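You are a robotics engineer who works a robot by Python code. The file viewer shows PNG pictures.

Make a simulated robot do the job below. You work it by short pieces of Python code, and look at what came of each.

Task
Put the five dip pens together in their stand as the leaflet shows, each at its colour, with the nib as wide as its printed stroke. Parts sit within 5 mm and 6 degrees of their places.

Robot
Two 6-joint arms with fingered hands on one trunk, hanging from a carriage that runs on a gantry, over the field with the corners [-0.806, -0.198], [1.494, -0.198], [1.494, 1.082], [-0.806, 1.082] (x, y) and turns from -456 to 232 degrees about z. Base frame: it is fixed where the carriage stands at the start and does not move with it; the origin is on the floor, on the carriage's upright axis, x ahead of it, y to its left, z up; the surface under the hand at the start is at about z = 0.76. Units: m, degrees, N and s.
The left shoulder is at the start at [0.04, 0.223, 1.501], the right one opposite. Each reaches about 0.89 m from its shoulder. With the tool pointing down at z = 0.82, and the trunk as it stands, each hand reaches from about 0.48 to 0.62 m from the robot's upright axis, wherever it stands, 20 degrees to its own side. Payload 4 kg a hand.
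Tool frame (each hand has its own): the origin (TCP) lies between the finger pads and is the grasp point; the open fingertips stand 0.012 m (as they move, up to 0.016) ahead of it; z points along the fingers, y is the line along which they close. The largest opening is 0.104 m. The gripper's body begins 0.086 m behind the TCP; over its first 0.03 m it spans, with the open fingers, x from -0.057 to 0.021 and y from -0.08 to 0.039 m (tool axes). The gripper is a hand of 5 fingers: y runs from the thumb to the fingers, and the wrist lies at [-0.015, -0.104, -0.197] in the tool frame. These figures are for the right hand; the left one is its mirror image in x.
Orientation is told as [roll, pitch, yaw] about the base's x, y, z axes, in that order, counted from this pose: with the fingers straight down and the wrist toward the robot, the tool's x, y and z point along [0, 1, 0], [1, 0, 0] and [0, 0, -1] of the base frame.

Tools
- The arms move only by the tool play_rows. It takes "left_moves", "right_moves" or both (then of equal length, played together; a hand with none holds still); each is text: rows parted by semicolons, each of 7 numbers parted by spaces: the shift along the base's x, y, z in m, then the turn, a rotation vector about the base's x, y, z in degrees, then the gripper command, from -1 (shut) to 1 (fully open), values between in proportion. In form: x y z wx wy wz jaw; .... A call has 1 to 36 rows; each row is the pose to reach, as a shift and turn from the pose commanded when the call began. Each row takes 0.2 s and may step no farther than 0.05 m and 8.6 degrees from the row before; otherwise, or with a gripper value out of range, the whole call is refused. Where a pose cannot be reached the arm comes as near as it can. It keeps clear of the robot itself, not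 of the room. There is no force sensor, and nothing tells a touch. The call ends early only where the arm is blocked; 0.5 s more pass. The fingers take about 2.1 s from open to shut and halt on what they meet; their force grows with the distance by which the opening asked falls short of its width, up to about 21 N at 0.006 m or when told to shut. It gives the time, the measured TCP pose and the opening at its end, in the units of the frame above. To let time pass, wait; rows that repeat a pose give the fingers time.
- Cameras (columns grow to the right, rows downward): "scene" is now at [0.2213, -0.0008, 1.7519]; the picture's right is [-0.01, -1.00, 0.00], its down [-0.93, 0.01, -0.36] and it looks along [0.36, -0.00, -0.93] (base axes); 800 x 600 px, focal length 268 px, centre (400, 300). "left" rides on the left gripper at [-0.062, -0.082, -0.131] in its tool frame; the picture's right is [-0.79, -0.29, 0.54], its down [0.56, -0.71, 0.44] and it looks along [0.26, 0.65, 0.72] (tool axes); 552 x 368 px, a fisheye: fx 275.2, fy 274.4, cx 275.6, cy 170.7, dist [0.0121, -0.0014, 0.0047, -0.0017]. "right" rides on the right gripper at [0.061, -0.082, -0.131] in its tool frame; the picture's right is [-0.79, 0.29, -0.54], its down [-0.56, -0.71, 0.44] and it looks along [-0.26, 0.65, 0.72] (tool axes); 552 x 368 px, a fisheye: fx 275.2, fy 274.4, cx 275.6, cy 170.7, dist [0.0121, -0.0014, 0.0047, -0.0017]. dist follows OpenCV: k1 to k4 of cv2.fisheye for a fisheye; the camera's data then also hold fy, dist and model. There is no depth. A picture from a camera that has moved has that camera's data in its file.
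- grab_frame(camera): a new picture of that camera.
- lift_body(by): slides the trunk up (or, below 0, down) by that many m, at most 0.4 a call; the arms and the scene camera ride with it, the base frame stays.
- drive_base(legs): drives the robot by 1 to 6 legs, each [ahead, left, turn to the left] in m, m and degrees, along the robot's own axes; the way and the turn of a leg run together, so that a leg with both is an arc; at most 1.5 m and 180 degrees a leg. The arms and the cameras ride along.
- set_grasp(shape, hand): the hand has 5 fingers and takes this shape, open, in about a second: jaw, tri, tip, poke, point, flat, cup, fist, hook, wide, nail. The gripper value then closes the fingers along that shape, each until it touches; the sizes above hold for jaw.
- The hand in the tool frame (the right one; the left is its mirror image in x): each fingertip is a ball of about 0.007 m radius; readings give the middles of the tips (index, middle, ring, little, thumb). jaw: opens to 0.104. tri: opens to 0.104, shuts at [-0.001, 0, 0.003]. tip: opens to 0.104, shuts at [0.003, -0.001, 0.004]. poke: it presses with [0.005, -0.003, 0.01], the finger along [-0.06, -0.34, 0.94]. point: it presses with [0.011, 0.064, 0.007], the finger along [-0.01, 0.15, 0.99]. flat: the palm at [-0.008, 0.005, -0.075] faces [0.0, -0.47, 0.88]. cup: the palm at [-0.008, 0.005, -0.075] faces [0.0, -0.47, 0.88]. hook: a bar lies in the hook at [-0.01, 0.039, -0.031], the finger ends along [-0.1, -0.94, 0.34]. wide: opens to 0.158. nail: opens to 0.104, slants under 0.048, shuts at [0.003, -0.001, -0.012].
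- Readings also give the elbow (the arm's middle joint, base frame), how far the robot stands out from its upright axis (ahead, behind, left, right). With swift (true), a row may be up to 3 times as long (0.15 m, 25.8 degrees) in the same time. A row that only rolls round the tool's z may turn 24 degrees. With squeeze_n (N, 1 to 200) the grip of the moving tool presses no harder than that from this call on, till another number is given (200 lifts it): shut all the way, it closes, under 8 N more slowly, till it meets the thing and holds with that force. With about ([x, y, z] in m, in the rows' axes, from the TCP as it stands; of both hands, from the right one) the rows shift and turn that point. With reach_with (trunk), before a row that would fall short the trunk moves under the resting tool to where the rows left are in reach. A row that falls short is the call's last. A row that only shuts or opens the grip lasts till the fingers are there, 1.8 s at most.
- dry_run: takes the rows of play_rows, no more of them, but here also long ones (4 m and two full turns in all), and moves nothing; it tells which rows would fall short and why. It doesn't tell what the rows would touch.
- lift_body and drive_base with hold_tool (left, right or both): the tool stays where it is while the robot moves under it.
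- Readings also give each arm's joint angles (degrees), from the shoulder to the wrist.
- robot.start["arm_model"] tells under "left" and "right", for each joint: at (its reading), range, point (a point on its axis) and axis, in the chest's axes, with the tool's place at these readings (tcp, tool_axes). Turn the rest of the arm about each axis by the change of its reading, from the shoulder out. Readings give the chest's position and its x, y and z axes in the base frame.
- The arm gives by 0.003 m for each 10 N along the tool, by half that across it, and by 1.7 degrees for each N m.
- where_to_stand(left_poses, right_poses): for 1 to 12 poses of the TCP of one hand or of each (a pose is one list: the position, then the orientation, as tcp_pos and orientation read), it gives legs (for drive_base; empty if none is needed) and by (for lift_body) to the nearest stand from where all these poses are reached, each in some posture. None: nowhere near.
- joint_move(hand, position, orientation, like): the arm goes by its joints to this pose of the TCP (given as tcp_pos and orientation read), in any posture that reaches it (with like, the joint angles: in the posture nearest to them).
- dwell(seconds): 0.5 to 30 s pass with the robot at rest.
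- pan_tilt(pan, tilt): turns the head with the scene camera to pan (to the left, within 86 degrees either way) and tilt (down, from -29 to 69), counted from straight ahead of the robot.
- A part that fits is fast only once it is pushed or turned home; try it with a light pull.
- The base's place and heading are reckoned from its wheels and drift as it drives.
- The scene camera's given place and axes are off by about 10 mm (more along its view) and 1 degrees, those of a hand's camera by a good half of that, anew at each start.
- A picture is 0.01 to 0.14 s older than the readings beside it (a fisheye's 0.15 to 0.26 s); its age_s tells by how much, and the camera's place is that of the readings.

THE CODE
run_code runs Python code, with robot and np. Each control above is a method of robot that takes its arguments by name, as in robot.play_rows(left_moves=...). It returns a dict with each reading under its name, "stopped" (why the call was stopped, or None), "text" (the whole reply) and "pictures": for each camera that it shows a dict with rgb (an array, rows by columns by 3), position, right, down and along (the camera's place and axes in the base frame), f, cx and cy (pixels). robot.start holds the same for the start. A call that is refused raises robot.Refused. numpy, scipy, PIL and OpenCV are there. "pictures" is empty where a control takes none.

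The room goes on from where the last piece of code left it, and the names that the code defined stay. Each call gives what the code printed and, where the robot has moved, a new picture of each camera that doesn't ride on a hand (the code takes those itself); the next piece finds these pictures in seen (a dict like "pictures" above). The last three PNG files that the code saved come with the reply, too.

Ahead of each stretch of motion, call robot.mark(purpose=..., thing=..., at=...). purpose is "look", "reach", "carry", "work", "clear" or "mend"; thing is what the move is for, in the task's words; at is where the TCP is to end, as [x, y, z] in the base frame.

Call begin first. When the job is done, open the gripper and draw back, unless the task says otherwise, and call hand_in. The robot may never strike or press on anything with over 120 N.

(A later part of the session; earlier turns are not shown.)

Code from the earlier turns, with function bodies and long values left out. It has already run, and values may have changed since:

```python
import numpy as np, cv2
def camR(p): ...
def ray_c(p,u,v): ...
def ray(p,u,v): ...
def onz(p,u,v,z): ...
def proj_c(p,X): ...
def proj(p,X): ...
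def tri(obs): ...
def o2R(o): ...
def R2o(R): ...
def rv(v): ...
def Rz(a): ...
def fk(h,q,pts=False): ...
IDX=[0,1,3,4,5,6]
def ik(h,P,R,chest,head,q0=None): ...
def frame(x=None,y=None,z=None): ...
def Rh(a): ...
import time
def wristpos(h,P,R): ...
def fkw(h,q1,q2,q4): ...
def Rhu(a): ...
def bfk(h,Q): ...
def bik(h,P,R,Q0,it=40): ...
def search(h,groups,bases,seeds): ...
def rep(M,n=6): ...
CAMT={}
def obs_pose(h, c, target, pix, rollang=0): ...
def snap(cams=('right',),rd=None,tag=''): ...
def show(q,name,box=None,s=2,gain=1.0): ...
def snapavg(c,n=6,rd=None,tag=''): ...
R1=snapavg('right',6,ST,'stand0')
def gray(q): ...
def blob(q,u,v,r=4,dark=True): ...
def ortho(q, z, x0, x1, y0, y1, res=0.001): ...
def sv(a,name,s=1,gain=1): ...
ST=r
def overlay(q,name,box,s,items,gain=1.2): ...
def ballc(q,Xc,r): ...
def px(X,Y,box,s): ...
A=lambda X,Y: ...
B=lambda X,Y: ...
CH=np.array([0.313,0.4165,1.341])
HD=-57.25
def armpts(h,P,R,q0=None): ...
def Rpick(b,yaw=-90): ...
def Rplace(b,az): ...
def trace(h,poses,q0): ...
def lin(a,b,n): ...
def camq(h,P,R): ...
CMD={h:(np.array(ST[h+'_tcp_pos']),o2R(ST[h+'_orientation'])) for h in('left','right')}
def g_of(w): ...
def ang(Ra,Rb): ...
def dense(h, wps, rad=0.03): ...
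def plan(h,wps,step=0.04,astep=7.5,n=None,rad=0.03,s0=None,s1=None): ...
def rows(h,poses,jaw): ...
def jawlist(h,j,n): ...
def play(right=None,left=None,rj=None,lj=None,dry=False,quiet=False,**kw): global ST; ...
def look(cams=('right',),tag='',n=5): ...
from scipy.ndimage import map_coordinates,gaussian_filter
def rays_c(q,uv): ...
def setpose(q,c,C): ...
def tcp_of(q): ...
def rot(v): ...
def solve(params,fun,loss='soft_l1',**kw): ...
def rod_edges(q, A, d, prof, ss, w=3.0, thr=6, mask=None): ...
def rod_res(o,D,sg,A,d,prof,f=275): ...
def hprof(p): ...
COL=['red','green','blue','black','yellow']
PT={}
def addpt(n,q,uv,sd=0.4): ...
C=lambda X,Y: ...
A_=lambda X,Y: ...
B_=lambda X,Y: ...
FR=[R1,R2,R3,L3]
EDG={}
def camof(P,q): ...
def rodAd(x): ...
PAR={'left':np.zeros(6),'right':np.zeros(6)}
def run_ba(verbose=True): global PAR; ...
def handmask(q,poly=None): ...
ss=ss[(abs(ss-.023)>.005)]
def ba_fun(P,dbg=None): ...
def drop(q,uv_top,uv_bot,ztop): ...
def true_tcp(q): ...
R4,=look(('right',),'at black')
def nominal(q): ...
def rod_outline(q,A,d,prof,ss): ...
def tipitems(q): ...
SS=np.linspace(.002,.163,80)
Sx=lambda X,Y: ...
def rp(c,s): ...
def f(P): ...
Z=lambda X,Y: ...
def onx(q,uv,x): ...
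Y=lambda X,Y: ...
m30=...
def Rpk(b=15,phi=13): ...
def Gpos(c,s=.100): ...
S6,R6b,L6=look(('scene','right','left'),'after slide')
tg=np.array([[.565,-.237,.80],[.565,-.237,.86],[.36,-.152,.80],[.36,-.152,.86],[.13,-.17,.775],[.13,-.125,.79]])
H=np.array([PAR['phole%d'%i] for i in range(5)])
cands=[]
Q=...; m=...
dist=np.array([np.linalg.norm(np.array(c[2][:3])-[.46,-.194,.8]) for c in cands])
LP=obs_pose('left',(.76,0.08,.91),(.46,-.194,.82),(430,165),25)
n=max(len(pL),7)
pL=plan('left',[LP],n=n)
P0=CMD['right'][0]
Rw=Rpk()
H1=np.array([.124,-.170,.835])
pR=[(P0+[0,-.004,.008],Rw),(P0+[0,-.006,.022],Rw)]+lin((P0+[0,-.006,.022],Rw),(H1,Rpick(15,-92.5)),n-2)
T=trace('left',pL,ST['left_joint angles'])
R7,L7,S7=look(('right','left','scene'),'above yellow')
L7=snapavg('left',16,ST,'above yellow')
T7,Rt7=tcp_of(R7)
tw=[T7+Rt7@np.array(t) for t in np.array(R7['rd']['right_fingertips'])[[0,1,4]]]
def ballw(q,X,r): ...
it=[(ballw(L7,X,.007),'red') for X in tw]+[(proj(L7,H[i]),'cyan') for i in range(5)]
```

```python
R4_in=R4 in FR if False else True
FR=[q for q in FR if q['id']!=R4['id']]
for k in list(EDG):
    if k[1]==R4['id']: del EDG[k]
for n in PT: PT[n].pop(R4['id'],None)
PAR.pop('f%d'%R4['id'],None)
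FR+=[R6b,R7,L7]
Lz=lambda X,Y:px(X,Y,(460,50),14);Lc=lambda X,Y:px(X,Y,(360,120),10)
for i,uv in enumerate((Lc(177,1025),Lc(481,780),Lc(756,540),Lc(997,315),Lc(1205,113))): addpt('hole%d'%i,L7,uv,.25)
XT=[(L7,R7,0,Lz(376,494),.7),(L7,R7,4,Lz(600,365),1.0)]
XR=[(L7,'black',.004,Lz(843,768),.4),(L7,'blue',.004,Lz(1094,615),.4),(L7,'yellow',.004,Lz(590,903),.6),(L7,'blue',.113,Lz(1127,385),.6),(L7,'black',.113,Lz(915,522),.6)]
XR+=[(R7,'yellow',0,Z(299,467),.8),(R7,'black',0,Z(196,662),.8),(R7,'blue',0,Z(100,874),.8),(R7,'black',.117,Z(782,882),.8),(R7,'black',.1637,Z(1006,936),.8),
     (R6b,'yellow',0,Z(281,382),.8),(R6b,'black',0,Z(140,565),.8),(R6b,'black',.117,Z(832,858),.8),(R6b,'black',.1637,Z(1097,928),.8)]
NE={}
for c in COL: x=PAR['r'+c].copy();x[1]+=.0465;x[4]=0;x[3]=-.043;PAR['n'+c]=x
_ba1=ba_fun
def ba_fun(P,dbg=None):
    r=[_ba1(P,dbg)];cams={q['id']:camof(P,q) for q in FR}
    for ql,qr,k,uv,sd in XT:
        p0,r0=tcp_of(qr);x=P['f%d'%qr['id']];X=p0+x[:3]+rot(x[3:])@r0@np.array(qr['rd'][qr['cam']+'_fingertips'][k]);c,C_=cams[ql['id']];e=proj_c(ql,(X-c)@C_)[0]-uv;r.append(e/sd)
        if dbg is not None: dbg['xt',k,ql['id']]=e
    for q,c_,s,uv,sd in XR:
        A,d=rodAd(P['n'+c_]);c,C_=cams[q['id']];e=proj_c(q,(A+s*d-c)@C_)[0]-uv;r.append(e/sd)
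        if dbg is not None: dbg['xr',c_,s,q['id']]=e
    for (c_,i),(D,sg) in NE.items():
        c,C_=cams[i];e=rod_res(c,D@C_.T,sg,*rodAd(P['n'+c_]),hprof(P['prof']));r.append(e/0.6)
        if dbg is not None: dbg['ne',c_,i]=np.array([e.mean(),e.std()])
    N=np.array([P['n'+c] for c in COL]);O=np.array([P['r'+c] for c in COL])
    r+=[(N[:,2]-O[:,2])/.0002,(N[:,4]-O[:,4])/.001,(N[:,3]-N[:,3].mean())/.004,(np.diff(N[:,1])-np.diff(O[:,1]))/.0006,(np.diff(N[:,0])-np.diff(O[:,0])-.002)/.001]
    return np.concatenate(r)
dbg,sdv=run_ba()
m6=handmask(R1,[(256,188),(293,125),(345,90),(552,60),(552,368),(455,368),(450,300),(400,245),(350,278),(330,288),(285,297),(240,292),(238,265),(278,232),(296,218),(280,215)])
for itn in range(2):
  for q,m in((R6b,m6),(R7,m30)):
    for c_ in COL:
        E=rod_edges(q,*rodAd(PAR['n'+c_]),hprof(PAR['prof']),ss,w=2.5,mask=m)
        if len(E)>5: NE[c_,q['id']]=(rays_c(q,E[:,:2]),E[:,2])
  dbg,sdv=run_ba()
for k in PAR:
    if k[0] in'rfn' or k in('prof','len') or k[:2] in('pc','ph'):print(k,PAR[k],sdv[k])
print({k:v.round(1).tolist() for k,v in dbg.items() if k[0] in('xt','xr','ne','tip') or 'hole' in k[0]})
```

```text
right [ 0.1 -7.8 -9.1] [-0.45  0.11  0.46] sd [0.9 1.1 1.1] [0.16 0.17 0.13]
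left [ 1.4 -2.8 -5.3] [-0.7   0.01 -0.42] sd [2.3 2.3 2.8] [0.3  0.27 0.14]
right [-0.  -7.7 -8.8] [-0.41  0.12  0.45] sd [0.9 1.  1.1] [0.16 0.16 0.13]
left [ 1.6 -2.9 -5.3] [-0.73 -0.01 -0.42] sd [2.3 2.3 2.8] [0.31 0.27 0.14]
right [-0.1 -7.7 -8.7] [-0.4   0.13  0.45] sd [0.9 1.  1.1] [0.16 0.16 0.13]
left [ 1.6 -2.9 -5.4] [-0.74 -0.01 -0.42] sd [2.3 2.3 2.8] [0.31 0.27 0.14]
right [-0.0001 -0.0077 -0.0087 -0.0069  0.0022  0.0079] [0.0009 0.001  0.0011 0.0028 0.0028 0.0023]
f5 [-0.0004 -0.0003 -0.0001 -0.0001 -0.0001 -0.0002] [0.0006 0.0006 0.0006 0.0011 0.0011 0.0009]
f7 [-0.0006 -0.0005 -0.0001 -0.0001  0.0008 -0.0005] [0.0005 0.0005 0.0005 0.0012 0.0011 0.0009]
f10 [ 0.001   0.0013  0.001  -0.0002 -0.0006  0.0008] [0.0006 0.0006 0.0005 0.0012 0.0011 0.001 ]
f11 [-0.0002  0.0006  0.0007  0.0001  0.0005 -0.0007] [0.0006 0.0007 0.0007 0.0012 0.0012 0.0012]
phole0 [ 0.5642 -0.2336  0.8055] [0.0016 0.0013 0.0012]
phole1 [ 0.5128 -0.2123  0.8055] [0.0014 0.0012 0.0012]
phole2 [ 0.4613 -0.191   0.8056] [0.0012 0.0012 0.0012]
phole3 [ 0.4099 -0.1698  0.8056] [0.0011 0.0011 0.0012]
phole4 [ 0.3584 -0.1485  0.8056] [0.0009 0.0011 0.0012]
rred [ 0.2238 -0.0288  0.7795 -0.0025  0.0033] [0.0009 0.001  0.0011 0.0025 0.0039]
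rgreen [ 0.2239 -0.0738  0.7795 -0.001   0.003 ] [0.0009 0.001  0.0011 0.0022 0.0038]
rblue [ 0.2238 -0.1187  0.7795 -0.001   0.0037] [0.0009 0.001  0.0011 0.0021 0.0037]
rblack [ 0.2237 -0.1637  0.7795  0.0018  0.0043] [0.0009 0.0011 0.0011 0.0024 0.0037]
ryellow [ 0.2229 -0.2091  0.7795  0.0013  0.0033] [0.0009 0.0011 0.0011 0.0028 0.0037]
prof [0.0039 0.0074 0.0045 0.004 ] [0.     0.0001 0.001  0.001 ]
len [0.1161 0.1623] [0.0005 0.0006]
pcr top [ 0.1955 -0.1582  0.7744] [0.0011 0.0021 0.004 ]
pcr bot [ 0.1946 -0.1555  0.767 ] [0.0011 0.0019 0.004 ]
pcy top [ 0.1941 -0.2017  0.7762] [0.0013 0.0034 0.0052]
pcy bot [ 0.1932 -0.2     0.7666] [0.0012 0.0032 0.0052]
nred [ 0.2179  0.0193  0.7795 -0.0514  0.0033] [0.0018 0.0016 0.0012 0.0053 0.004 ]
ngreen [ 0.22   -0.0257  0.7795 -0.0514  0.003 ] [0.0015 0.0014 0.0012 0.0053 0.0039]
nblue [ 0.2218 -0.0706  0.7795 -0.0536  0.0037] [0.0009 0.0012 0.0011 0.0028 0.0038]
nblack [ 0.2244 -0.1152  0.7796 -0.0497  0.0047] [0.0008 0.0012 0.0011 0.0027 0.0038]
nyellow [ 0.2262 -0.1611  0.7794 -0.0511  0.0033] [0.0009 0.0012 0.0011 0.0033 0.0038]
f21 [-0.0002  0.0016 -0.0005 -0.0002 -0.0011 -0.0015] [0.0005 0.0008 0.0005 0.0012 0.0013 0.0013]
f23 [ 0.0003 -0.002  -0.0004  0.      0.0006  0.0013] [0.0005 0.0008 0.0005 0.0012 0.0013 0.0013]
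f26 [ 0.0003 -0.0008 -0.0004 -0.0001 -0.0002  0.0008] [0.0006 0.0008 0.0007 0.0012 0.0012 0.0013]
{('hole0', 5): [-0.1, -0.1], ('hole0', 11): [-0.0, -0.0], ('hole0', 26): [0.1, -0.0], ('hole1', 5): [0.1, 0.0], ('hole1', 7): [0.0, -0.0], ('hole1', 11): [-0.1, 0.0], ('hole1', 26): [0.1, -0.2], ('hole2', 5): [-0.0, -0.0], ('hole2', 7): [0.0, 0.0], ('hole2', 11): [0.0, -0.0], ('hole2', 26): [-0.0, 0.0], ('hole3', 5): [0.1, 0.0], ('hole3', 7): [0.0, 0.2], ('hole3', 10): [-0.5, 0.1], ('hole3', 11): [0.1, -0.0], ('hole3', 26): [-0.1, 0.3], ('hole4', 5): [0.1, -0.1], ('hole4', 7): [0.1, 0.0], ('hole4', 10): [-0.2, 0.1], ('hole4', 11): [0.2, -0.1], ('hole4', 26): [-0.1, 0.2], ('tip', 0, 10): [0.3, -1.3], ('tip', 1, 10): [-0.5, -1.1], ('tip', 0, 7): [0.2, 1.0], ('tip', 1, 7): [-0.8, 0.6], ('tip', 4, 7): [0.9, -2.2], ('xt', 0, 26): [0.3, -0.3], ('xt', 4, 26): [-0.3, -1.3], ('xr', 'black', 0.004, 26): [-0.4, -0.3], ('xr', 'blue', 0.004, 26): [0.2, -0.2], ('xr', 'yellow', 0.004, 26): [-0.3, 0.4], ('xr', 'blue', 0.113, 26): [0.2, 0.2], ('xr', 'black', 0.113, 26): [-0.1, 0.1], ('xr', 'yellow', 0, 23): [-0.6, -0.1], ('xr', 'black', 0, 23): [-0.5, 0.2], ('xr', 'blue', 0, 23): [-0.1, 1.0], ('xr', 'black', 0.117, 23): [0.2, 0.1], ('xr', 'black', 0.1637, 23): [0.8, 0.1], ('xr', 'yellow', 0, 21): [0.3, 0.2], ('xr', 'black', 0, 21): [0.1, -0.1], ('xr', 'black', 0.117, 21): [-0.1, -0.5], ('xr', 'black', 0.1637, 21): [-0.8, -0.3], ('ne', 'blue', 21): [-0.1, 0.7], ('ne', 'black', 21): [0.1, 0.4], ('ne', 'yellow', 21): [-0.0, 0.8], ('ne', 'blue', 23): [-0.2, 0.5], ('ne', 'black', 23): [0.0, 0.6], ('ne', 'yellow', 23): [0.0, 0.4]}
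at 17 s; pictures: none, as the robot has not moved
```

```python
PAR['oright']=np.zeros(3);PAR['oleft']=np.zeros(3)
_ba2=ba_fun
def ba_fun(P,dbg=None):
    r=_ba2(P,dbg).copy();k=12;ex=[]
    for q in FR:
        r[k:k+3]*=0.7/1.1;r[k+3:k+6]*=0.7;k+=6
        if 'cmd' in q: ex.append((tcp_of(q)[0]+P['f%d'%q['id']][:3]-q['cmd'][0]-P['o'+q['cam']])/0.0005)
    return np.concatenate([r]+ex+[P['oright']/.002,P['oleft']/.003])
dbg,sdv=run_ba()
for k in ('oright','oleft','nyellow','nblack','phole2'):print(k,PAR[k],sdv[k])
for q in FR:
    if 'cmd' in q: print(q['id'],((true_tcp(q)[0]-q['cmd'][0])*1000).round(1))
OFF=PAR['oright'].copy()
def npt(c,s): A,d=rodAd(PAR['n'+c]);return A+s*d
G=npt('yellow',.100)+[0,-.0005,.0025];print(G)
robot.mark(purpose="reach",thing="yellow pen holder",at=list(G))
Rg=Rpick(15,-87.1)
print(Rg@[1,0,0],rodAd(PAR['nyellow'])[1])
play(plan('right',[(G-OFF+[0,0,.025],Rg),(G-OFF,Rg)],step=.02,s1=.2,rad=.01),rj=g_of(.026))
R8,L8=look(('right','left'),'at yellow',8);nominal(R8);setpose(L8,L7['position'],camR(L7));print(ST['right_fingertips'])
it=tipitems(R8)+[(l,'cyan') for c_ in COL for l in rod_outline(R8,*rodAd(PAR['n'+c_]),hprof(PAR['prof']),SS)]
overlay(R8,'a.png',(60,90,400,368),4,it,1.4)
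tw=[CMD['right'][0]+OFF+CMD['right'][1]@np.array(t) for t in np.array(ST['right_fingertips'])[[0,1,4]]]
overlay(L8,'b.png',(470,60,552,130),15,[(ballw(L8,X,.007),'red') for X in tw]+[(ballw(L8,npt('yellow',.1),.0067),'cyan')],1.5)
```

```text
right [-0.1 -7.6 -8.3] [-0.38  0.19  0.43] sd [0.9 1.  1. ] [0.16 0.16 0.14]
left [ 1.5 -2.2 -3.5] [-0.62  0.11 -0.45] sd [2.1 2.1 2.7] [0.3  0.26 0.15]
oright [-0.0007  0.0005  0.0001] [0.0006 0.0006 0.0006]
oleft [ 0.     -0.0022 -0.0015] [0.0008 0.001  0.0008]
nyellow [ 0.2262 -0.1609  0.7793 -0.0512  0.0024] [0.0009 0.001  0.0011 0.0035 0.0038]
nblack [ 0.2245 -0.1151  0.7795 -0.0495  0.0036] [0.0008 0.0011 0.0011 0.003  0.0038]
phole2 [ 0.4604 -0.1913  0.8056] [0.0012 0.0011 0.0011]
7 [-0.9  0.2  0.2]
10 [-0.4  1.1 -0. ]
11 [-0.2 -2.3 -1.3]
21 [-0.9  0.7  0.4]
23 [-0.6  0.1 -0.2]
26 [ 0.3 -2.1 -1.7]
[ 0.1264 -0.1665  0.782 ]
[0.9647 0.0489 0.2588] [-0.9987 -0.0511  0.0024]
right n 6 t 18.2 pos [0.1282, -0.1673, 0.7803] err mm [ 1.1 -0.3 -1.6] deg [-0.1   0.09 -0.  ] w 0.028 q [-20.1, 33.6, 0.0, 94.9, 17.9, -36.1, 46.4] chest [0.3139, 0.4163, 1.3411]
[[0.0074, 0.0204, 0.005], [-0.0105, 0.0205, 0.0039], [-0.0256, -0.0069, -0.0551], [-0.0419, -0.0108, -0.0617], [-0.0008, -0.0211, 0.0035]]
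at 18 s; pictures: scene, a.png, b.png
```

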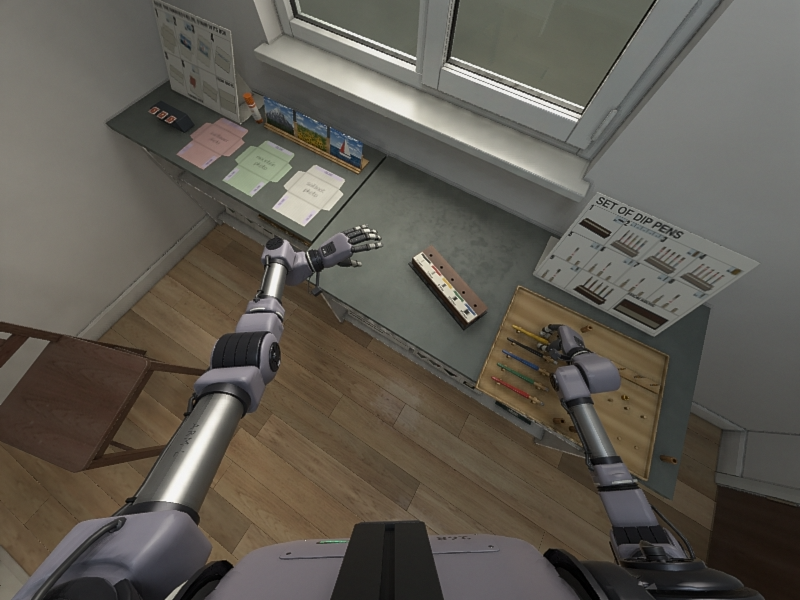

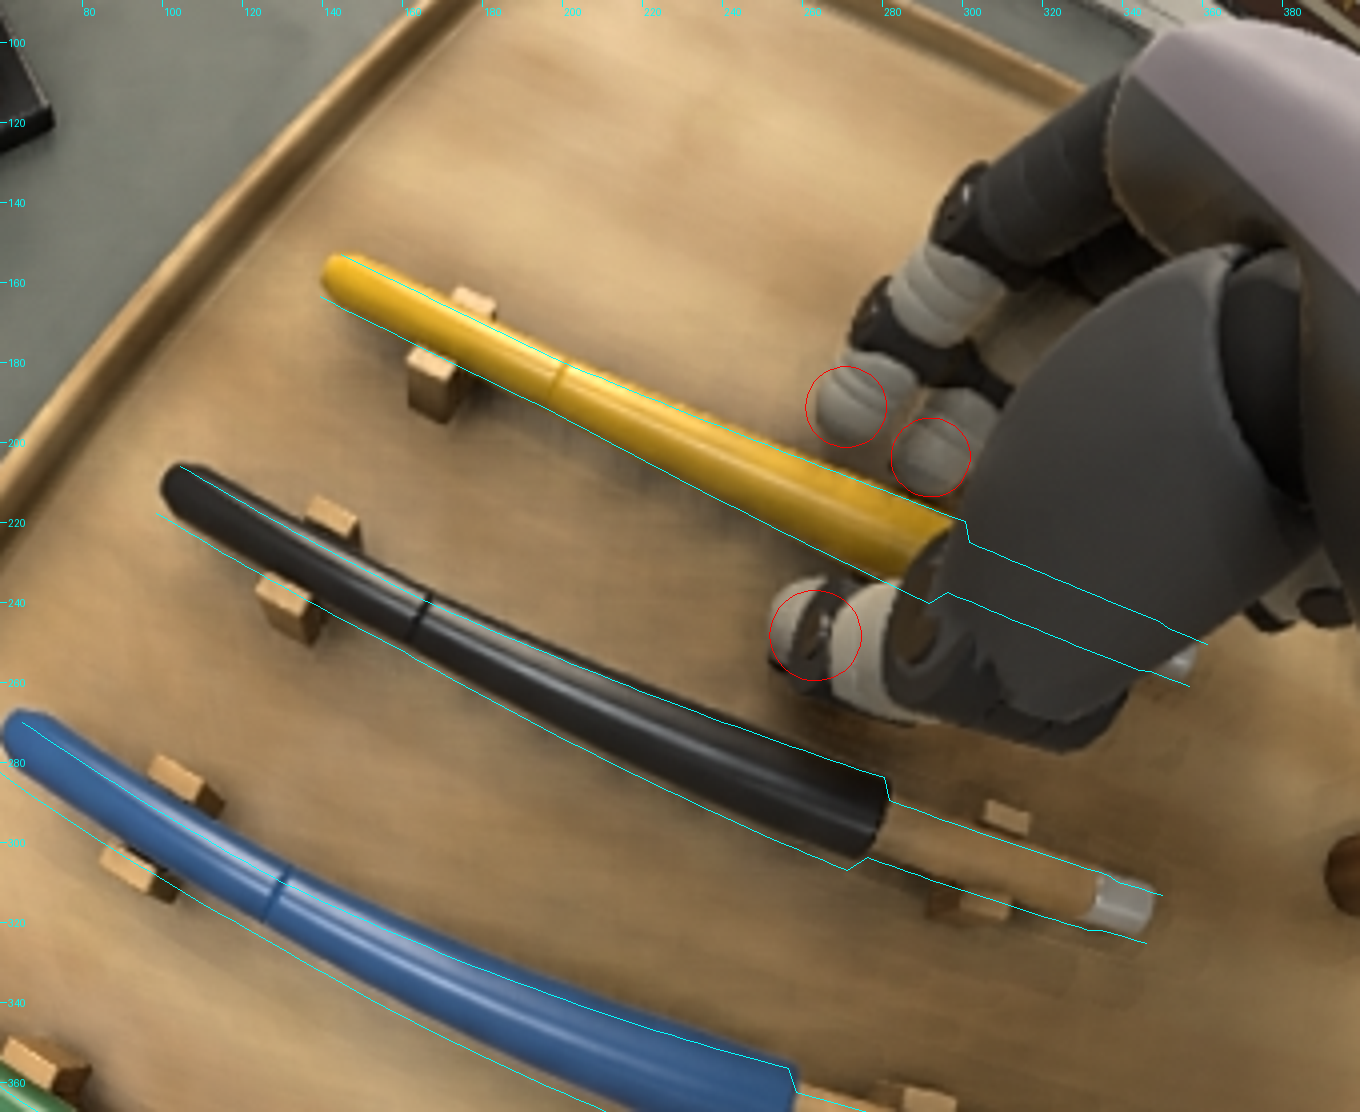

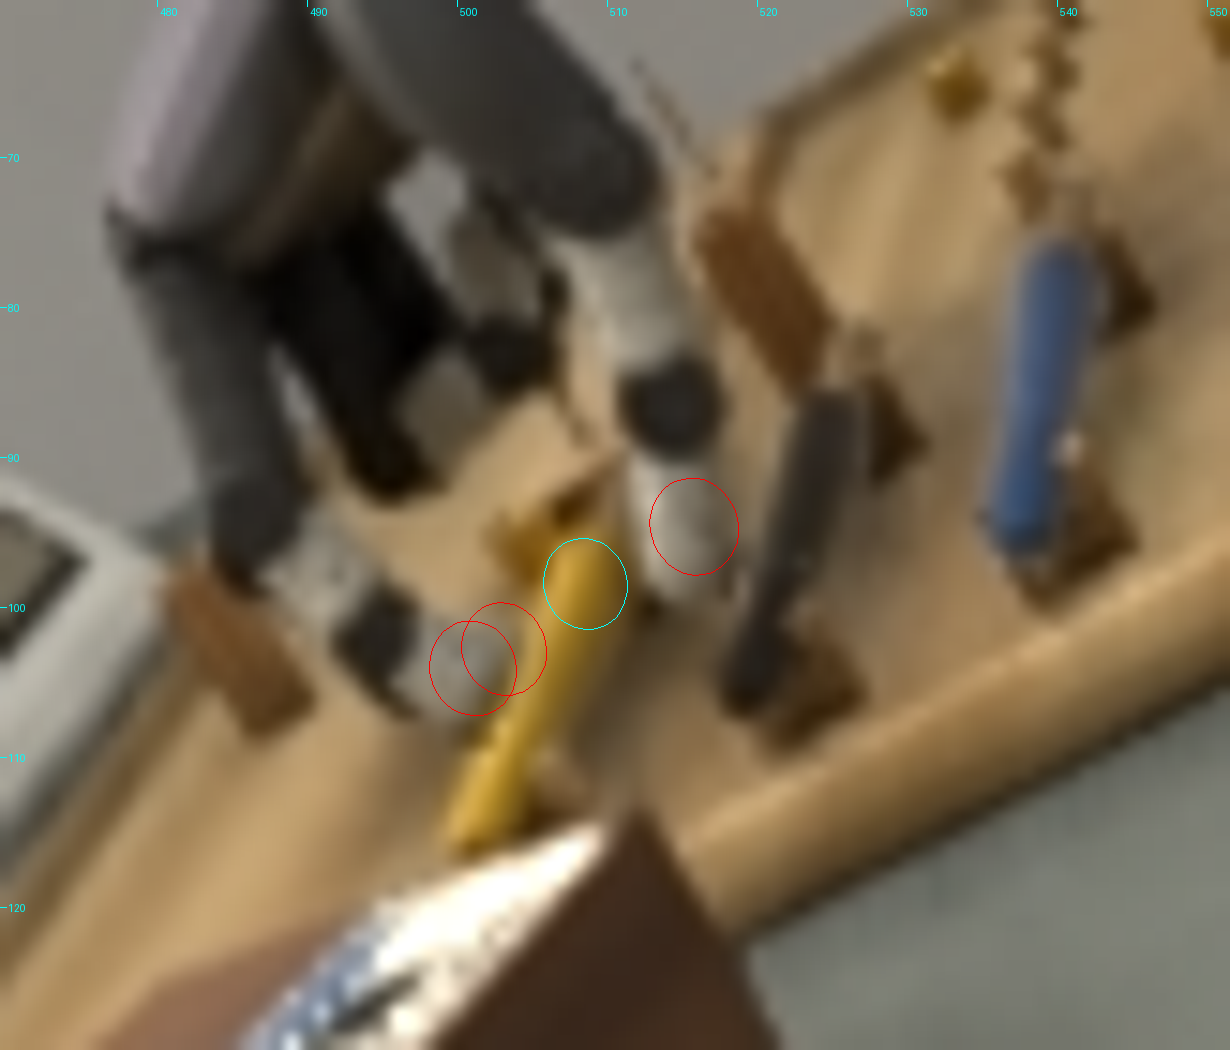

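```python
robot.mark(purpose="reach",thing="yellow pen holder",at=list(G))
play([CMD['right']],rj=-1,squeeze_n=15);print(ST['right_fingertips'])
R9,=look(('right',),'closed yellow');nominal(R9)
it=tipitems(R9)+[(l,'cyan') for c_ in COL[3:] for l in rod_outline(R9,*rodAd(PAR['n'+c_]),hprof(PAR['prof']),SS)]
overlay(R9,'a.png',(60,90,400,368),4,it,1.4)
```

```text
right n 1 t 20.1 pos [0.1283, -0.1671, 0.7803] err mm [ 1.2 -0.1 -1.6] deg [-0.1   0.09 -0.1 ] w 0.0087 q [-20.1, 33.6, 0.0, 94.9, 17.8, -36.1, 46.5] chest [0.314, 0.4163, 1.3411]
[[0.006, 0.01, 0.0042], [-0.0099, 0.0106, 0.0035], [-0.025, -0.0068, -0.061], [-0.0417, -0.0098, -0.0657], [0.0004, -0.0129, 0.0018]]
at 20 s; pictures: scene, a.png
```

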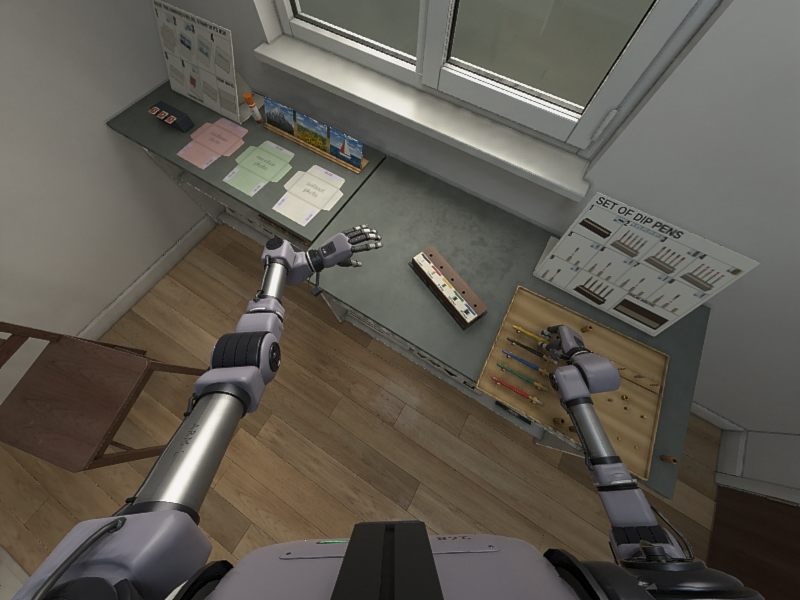

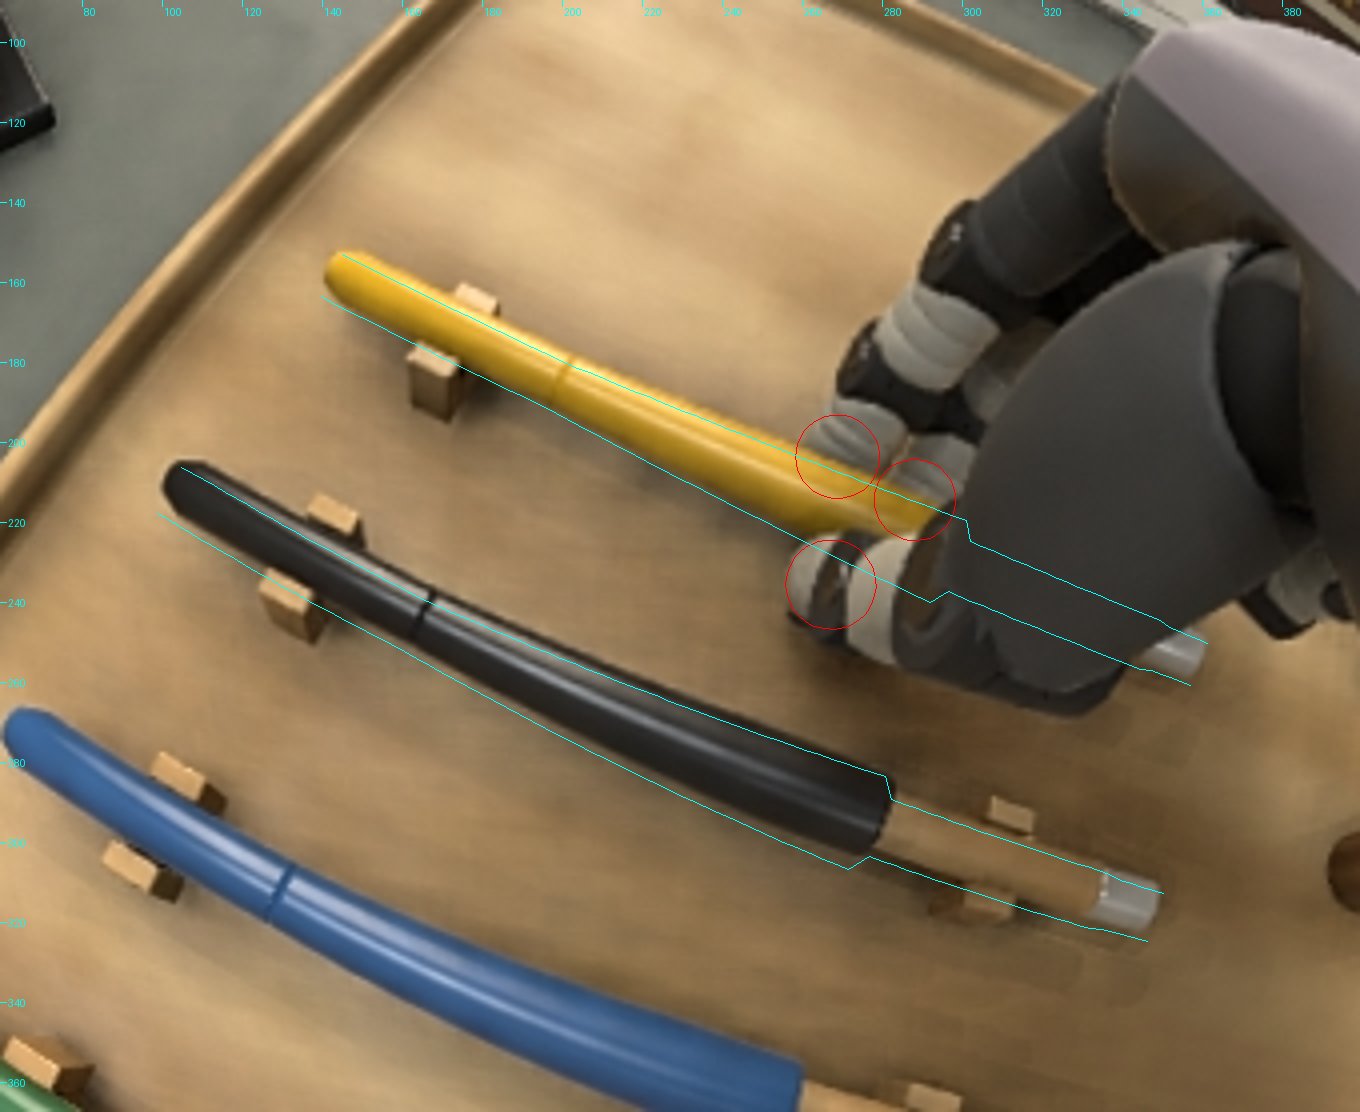

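```python
HP=lambda i:PAR['phole%d'%i].copy()
robot.mark(purpose="carry",thing="yellow pen holder",at=list(HP(2)+[0,0,.062]))
P0,Rg=CMD['right']
play([(P0+[0,0,z],Rg) for z in(.006,.02,.04)])
R10,L10=look(('right','left'),'lifted yellow',8);print(ST['right_fingertips'])
def cmdpose(q):
    h=q['cam'];P=q['cmd'][0]+PAR['o'+h];R=tcp_of(q)[1];setpose(q,P+R@CAMT[h][0],R@CAMT[h][1]);q['T']=(P,R)
cmdpose(R10);setpose(L10,L7['position'],camR(L7))
A0,d0=rodAd(PAR['nyellow'])
it=tipitems(R10)+[(l,'cyan') for l in rod_outline(R10,A0+[0,0,.04],d0,hprof(PAR['prof']),SS)]
overlay(R10,'a.png',(60,90,400,368),4,it,1.4)
overlay(L10,'b.png',(470,50,552,130),14,[(l,'cyan') for l in rod_outline(L10,A0+[0,0,.04],d0,hprof(PAR['prof']),SS)],1.5)
```

```text
right n 3 t 21.2 pos [0.1257, -0.166, 0.8226] err mm [-1.4  1.   0.7] deg [-0.11  0.19 -0.1 ] w 0.008 q [-24.1, 39.9, 0.0, 102.8, 17.7, -39.6, 54.1] chest [0.314, 0.4163, 1.3411]
[[0.006, 0.01, 0.0042], [-0.0099, 0.0106, 0.0035], [-0.0269, -0.0058, -0.0653], [-0.0431, -0.0091, -0.0707], [0.0, -0.0128, 0.002]]
at 21 s; pictures: scene, a.png, b.png
```

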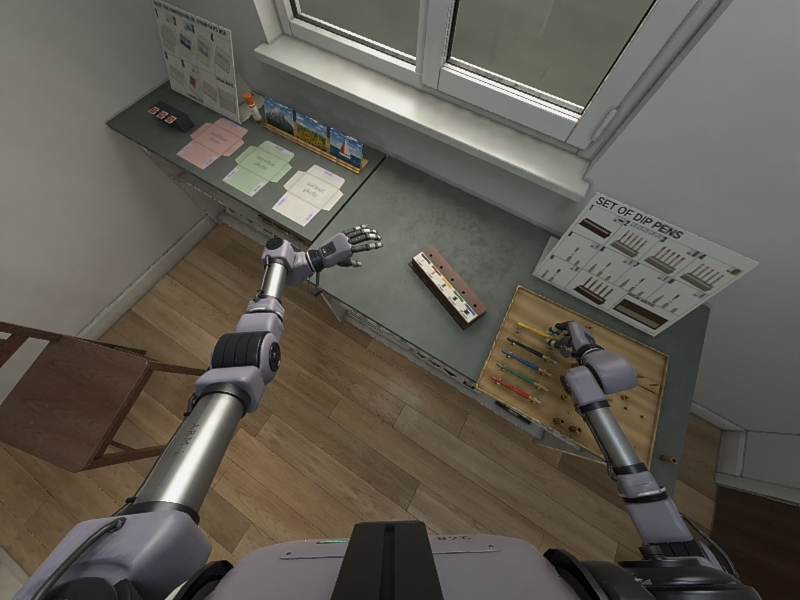

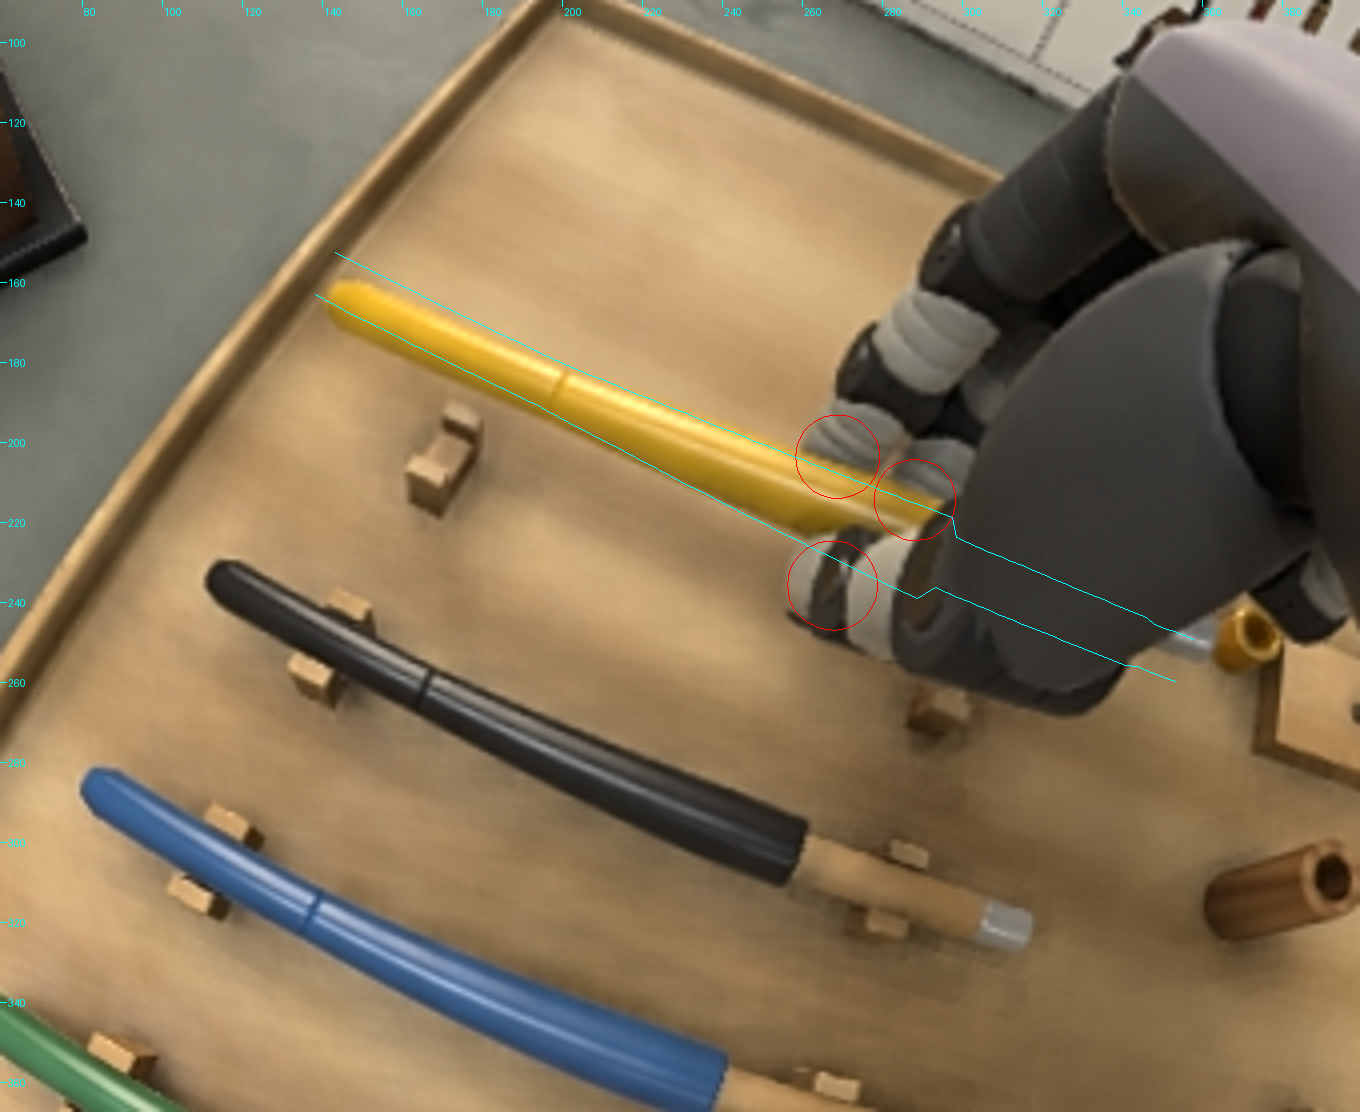

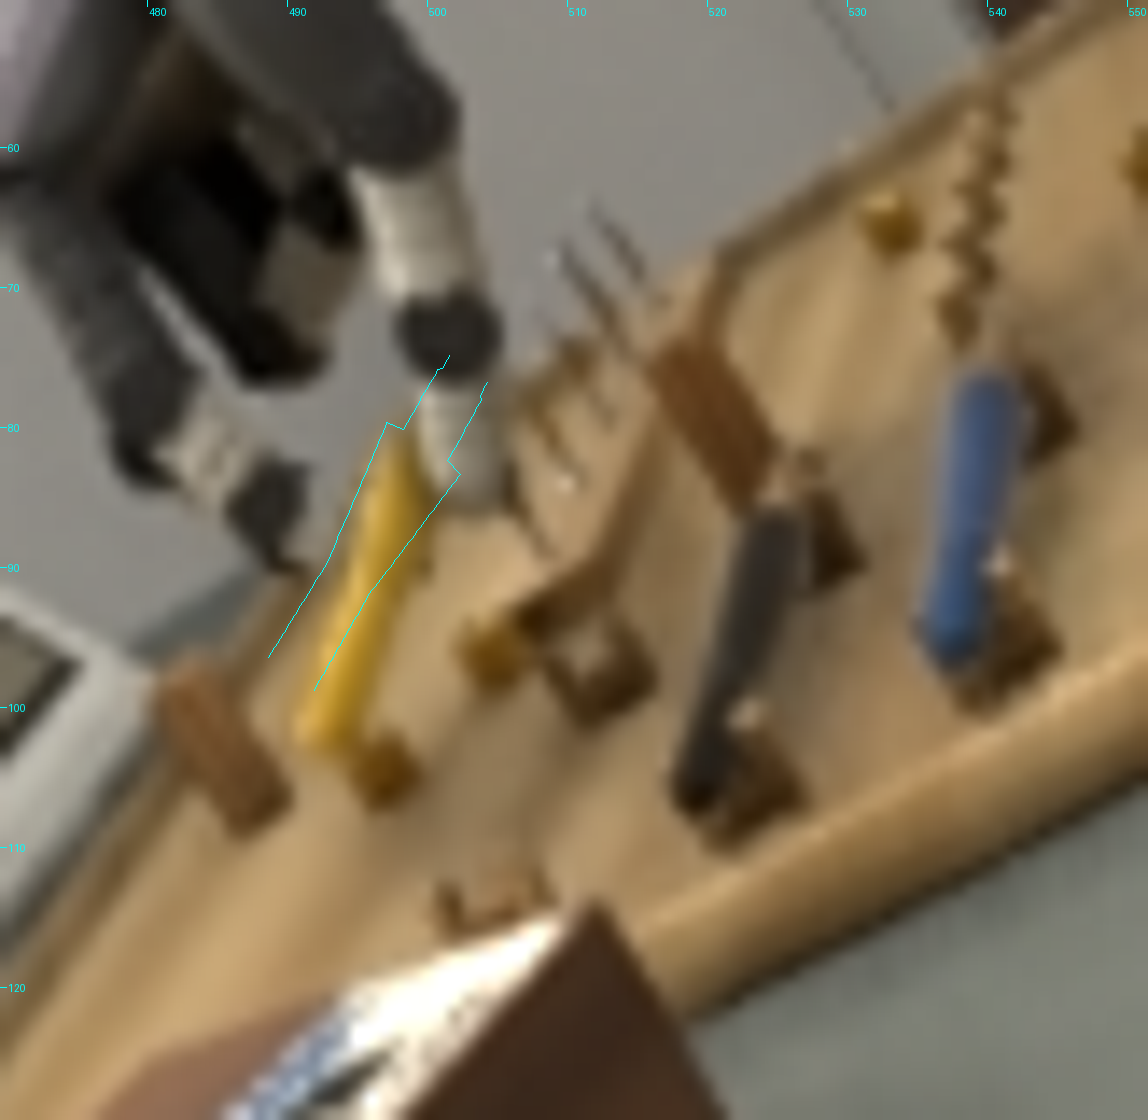

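```python
def gradimg(q):
    if '_g' not in q:
        a=q['rgb'].astype(np.float32);a=np.sqrt(np.clip(a,0,None)+8)*16
        q['_g']=(np.stack([gaussian_filter(a[...,k],0.7,order=(0,1)) for k in range(3)],-1),np.stack([gaussian_filter(a[...,k],0.7,order=(1,0)) for k in range(3)],-1))
    return q['_g']
def sil_pts(q,A,d,prof,ss):
    o=q['position'];ss=np.array(ss);X=A+np.outer(ss,d);n=np.cross(d,X-o);n/=np.linalg.norm(n,axis=1)[:,None];r=prof(ss)[:,None]
    c=proj(q,X);tg=proj(q,X+d*.001)-c;tg/=np.linalg.norm(tg,axis=1)[:,None];nn=np.c_[-tg[:,1],tg[:,0]];e1=proj(q,X+n*r);e0=proj(q,X-n*r)
    nn*=np.sign(((e1-e0)*nn).sum(1))[:,None];return e0,e1,nn
def edge_profiles(q,e,nn,t):
    gx,gy=gradimg(q);pts=e[:,None,:]+t[None,:,None]*nn[:,None,:];G=0
    for k in range(3):
        G=G+(map_coordinates(gx[...,k],[pts[...,1],pts[...,0]],order=1)*nn[:,:1]+map_coordinates(gy[...,k],[pts[...,1],pts[...,0]],order=1)*nn[:,1:])**2
    return np.sqrt(G)
def rod_meas(q,A,d,prof,ss,w=8,wt=None,mask=None):
    # robust search for both silhouette edges; gives edge pixels and sides
    e0,e1,nn=sil_pts(q,A,d,prof,ss);hh,ww=q['rgb'].shape[:2];c=(e0+e1)/2
    ok=(c[:,0]>3)&(c[:,0]<ww-4)&(c[:,1]>3)&(c[:,1]<hh-4)
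    if mask is not None: ok&=mask[np.clip(c[:,1].astype(int),0,hh-1),np.clip(c[:,0].astype(int),0,ww-1)]==0
    if ok.sum()<4: return np.zeros((0,3))
    e0,e1,nn=e0[ok],e1[ok],nn[ok];u=np.array(ss)[ok];u=(u-u.min())/(u.max()-u.min());wt=w if wt is None else wt
    t=np.arange(-w-wt/2-3,w+wt/2+3.01,.25);G0=np.sqrt(edge_profiles(q,e0,nn,t));G1=np.sqrt(edge_profiles(q,e1,nn,t));best=(-1,)
    ar=np.arange(len(u));M=np.sqrt(G0*G1)+0.25*(G0+G1)
    for sl in np.arange(-wt,wt+.01,.5):
        offs=np.arange(-w,w+.01,.25);I=np.round((offs[:,None]+sl*(u-.5)-t[0])/.25).astype(int);sc=M[ar,I].sum(1);j=sc.argmax()
        if sc[j]>best[0]: best=(sc[j],offs[j],sl)
    o=best[1]+best[2]*(u-.5);out=[]
    for sg,e,G in((-1,e0,G0),(1,e1,G1)):
        for i in range(len(u)):
            j=int(round((o[i]-t[0])/.25));lo=j-5;g=G[i,lo:j+6]**2;k=g.argmax()
            if k in(0,len(g)-1) or g[k]<2.5: continue
            dn=g[k-1]-2*g[k]+g[k+1];out.append([*(e[i]+nn[i]*(t[lo+k]+.125*(g[k-1]-g[k+1])/dn)),sg])
    return np.array(out).reshape(-1,3)
def end_meas(q,X,d,w=5):
    # strongest edge along the axis near the end point X
    c=proj(q,X);tg=proj(q,X+d*.001)-c;tg/=np.linalg.norm(tg);nn=np.array([[-tg[0,1],tg[0,0]]]);t=np.arange(-w,w+.01,.25)
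    G=edge_profiles(q,c+nn*np.array([[-.7],[0],[.7]]),np.repeat(tg,3,0),t).mean(0);k=G.argmax();return c[0]+tg[0]*t[k],G[k]
HPROF=hprof(PAR['prof'])
def fit_held(qs,A,d,grip,ssl,masks,w=(8,5),ends=True,gs=.1,gsd=.0015):
    b1=np.cross(d,[.3,.5,.8]);b1/=np.linalg.norm(b1);b2=np.cross(d,b1);A0,d0=A.copy(),d.copy()
    def mod(x): dd=d0+x[3]*b1+x[4]*b2;return A0+x[:3],dd/np.linalg.norm(dd)
    x=np.zeros(5)
    for itn in range(3):
        A,d=mod(x);E=[rod_meas(q,A,d,HPROF,s_,w=ww if itn==0 else 2,mask=m) for q,s_,m,ww in zip(qs,ssl,masks,w)]
        T=[]
        if itn>0 and ends:
            for q in qs[:1]:
                v=(A+.004*d-q['position']);v/=np.linalg.norm(v);dp=d-v*(v@d);dp/=np.linalg.norm(dp);uv,g=end_meas(q,A+.004*d-.0039*dp,d,7);T.append((q,uv))
        def f(P):
            A,d=mod(P['x']);r=[rod_res(q['position'],rays_c(q,e[:,:2])@camR(q).T,e[:,2],A,d,HPROF)/.5 for q,e in zip(qs,E) if len(e)]
            for q,uv in T:
                v=(A+.004*d-q['position']);v/=np.linalg.norm(v);dp=d-v*(v@d);dp/=np.linalg.norm(dp);r.append((proj(q,A+.004*d-.0039*dp)[0]-uv)/.5)
            r.append((A+gs*d-grip)/gsd);r.append(P['x'][3:]/.15);return np.concatenate(r)
        P,sd,s=solve({'x':x},f);x=P['x']
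    return (*mod(x),E,sd['x'],np.std(s.fun))
def register(q,ref,pts,dof=3,win=15):
    # small pose change of a resting camera, from patches at known 3D points
    a=gray(ref);b=gray(q);nz=lambda g:np.clip((np.log(g+10)-gaussian_filter(np.log(g+10),6))*110+128,0,255).astype(np.uint8)
    p0=proj(ref,pts).astype(np.float32);p1,st,er=cv2.calcOpticalFlowPyrLK(nz(a),nz(b),p0[:,None],None,winSize=(win,win),maxLevel=1,criteria=(3,40,.001));p1=p1[:,0];ok=st[:,0]>0
    c0,C0=ref['position'],camR(ref)
    def f(P): x=P['x'];return np.r_[((proj_c(q,(pts[ok]-c0-x[:3])@(C0@rot(x[3:])))-p1[ok])/.15).ravel(),x[:3]/.001,x[3:]/.005]
    P,_,s=solve({'x':np.zeros(6)},f,loss='cauchy');x=P['x'];setpose(q,c0+x[:3],C0@rot(x[3:]));return (p1-p0)[ok].round(1),x
cv_=cv2.goodFeaturesToTrack(gray(L7),60,.01,6,mask=handmask(L7,[(345,95),(410,55),(478,97),(432,160),(500,118),(515,112),(537,135),(390,275),(352,232),(395,180)]))[:,0]
LREG=[]
for u,v in cv_:
    X=onz(L7,u,v,.8056)
    LREG.append(X if (np.linalg.norm(X[:2]-[.47,-.17])<.17 and X[2]>0 and v>110) else L7['position']+ray(L7,u,v)*(.85 if v<160 and u<480 else .42))
LREG=np.array(LREG)
print(register(L10,L7,LREG)[1],register(L8,L7,LREG)[1])
mclosed=handmask(R1,[(256,200),(290,130),(345,90),(552,60),(552,368),(455,368),(450,300),(400,250),(362,250),(335,272),(280,262),(252,245),(252,222)])
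grip=A0+.1*d0+[0,0,.04]
for k in range(2):
    A,d,E,sd,rs=fit_held([R10,L10],A0+[0,0,.036],d0+[0,0,.04],grip,[np.arange(.006,.088,.002),np.arange(.006,.07,.004)],[mclosed,None])
    P,R=R10['T'];print('tail',A,d,'in hand',R.T@(A-P),R.T@d,'grip',(A+.1*d-grip)*1000,sd,rs)
    if k==0:
        time.sleep(2);R10,L10=look(('right','left'),'lifted yellow',8);cmdpose(R10);register(L10,L7,LREG)
HELD=(R.T@(A-P),R.T@d)
overlay(R10,'a.png',(120,130,330,270),6,[(l,'cyan') for l in rod_outline(R10,A,d,HPROF,SS)]+[(e[None,:2],'red') for e in E[0]],1.4)
overlay(L10,'b.png',(470,60,530,115),16,[(l,'cyan') for l in rod_outline(L10,A,d,HPROF,SS)]+[(e[None,:2],'red') for e in E[1]],1.5)
```

```text
[ 0.0001 -0.0004  0.0004  0.0022  0.0021 -0.0025] [ 0.     -0.0005  0.0003  0.0017  0.0017 -0.0017]
tail [ 0.2272 -0.1558  0.8212] [-0.9858 -0.1472 -0.0811] in hand [ 0.0977 -0.0058  0.0266] [-0.9797  0.0988 -0.1747] grip [ 2.2707 -4.5086 -6.4159] [0.0004 0.0003 0.0005 0.0018 0.0156] 0.9101856167864275
tail [ 0.2272 -0.1558  0.8212] [-0.9857 -0.1473 -0.0814] in hand [ 0.0977 -0.0058  0.0266] [-0.9797  0.0989 -0.1745] grip [ 2.2553 -4.5243 -6.4492] [0.0004 0.0003 0.0005 0.0018 0.0156] 0.9079378194572465
at 21 s; pictures: a.png, b.png
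```

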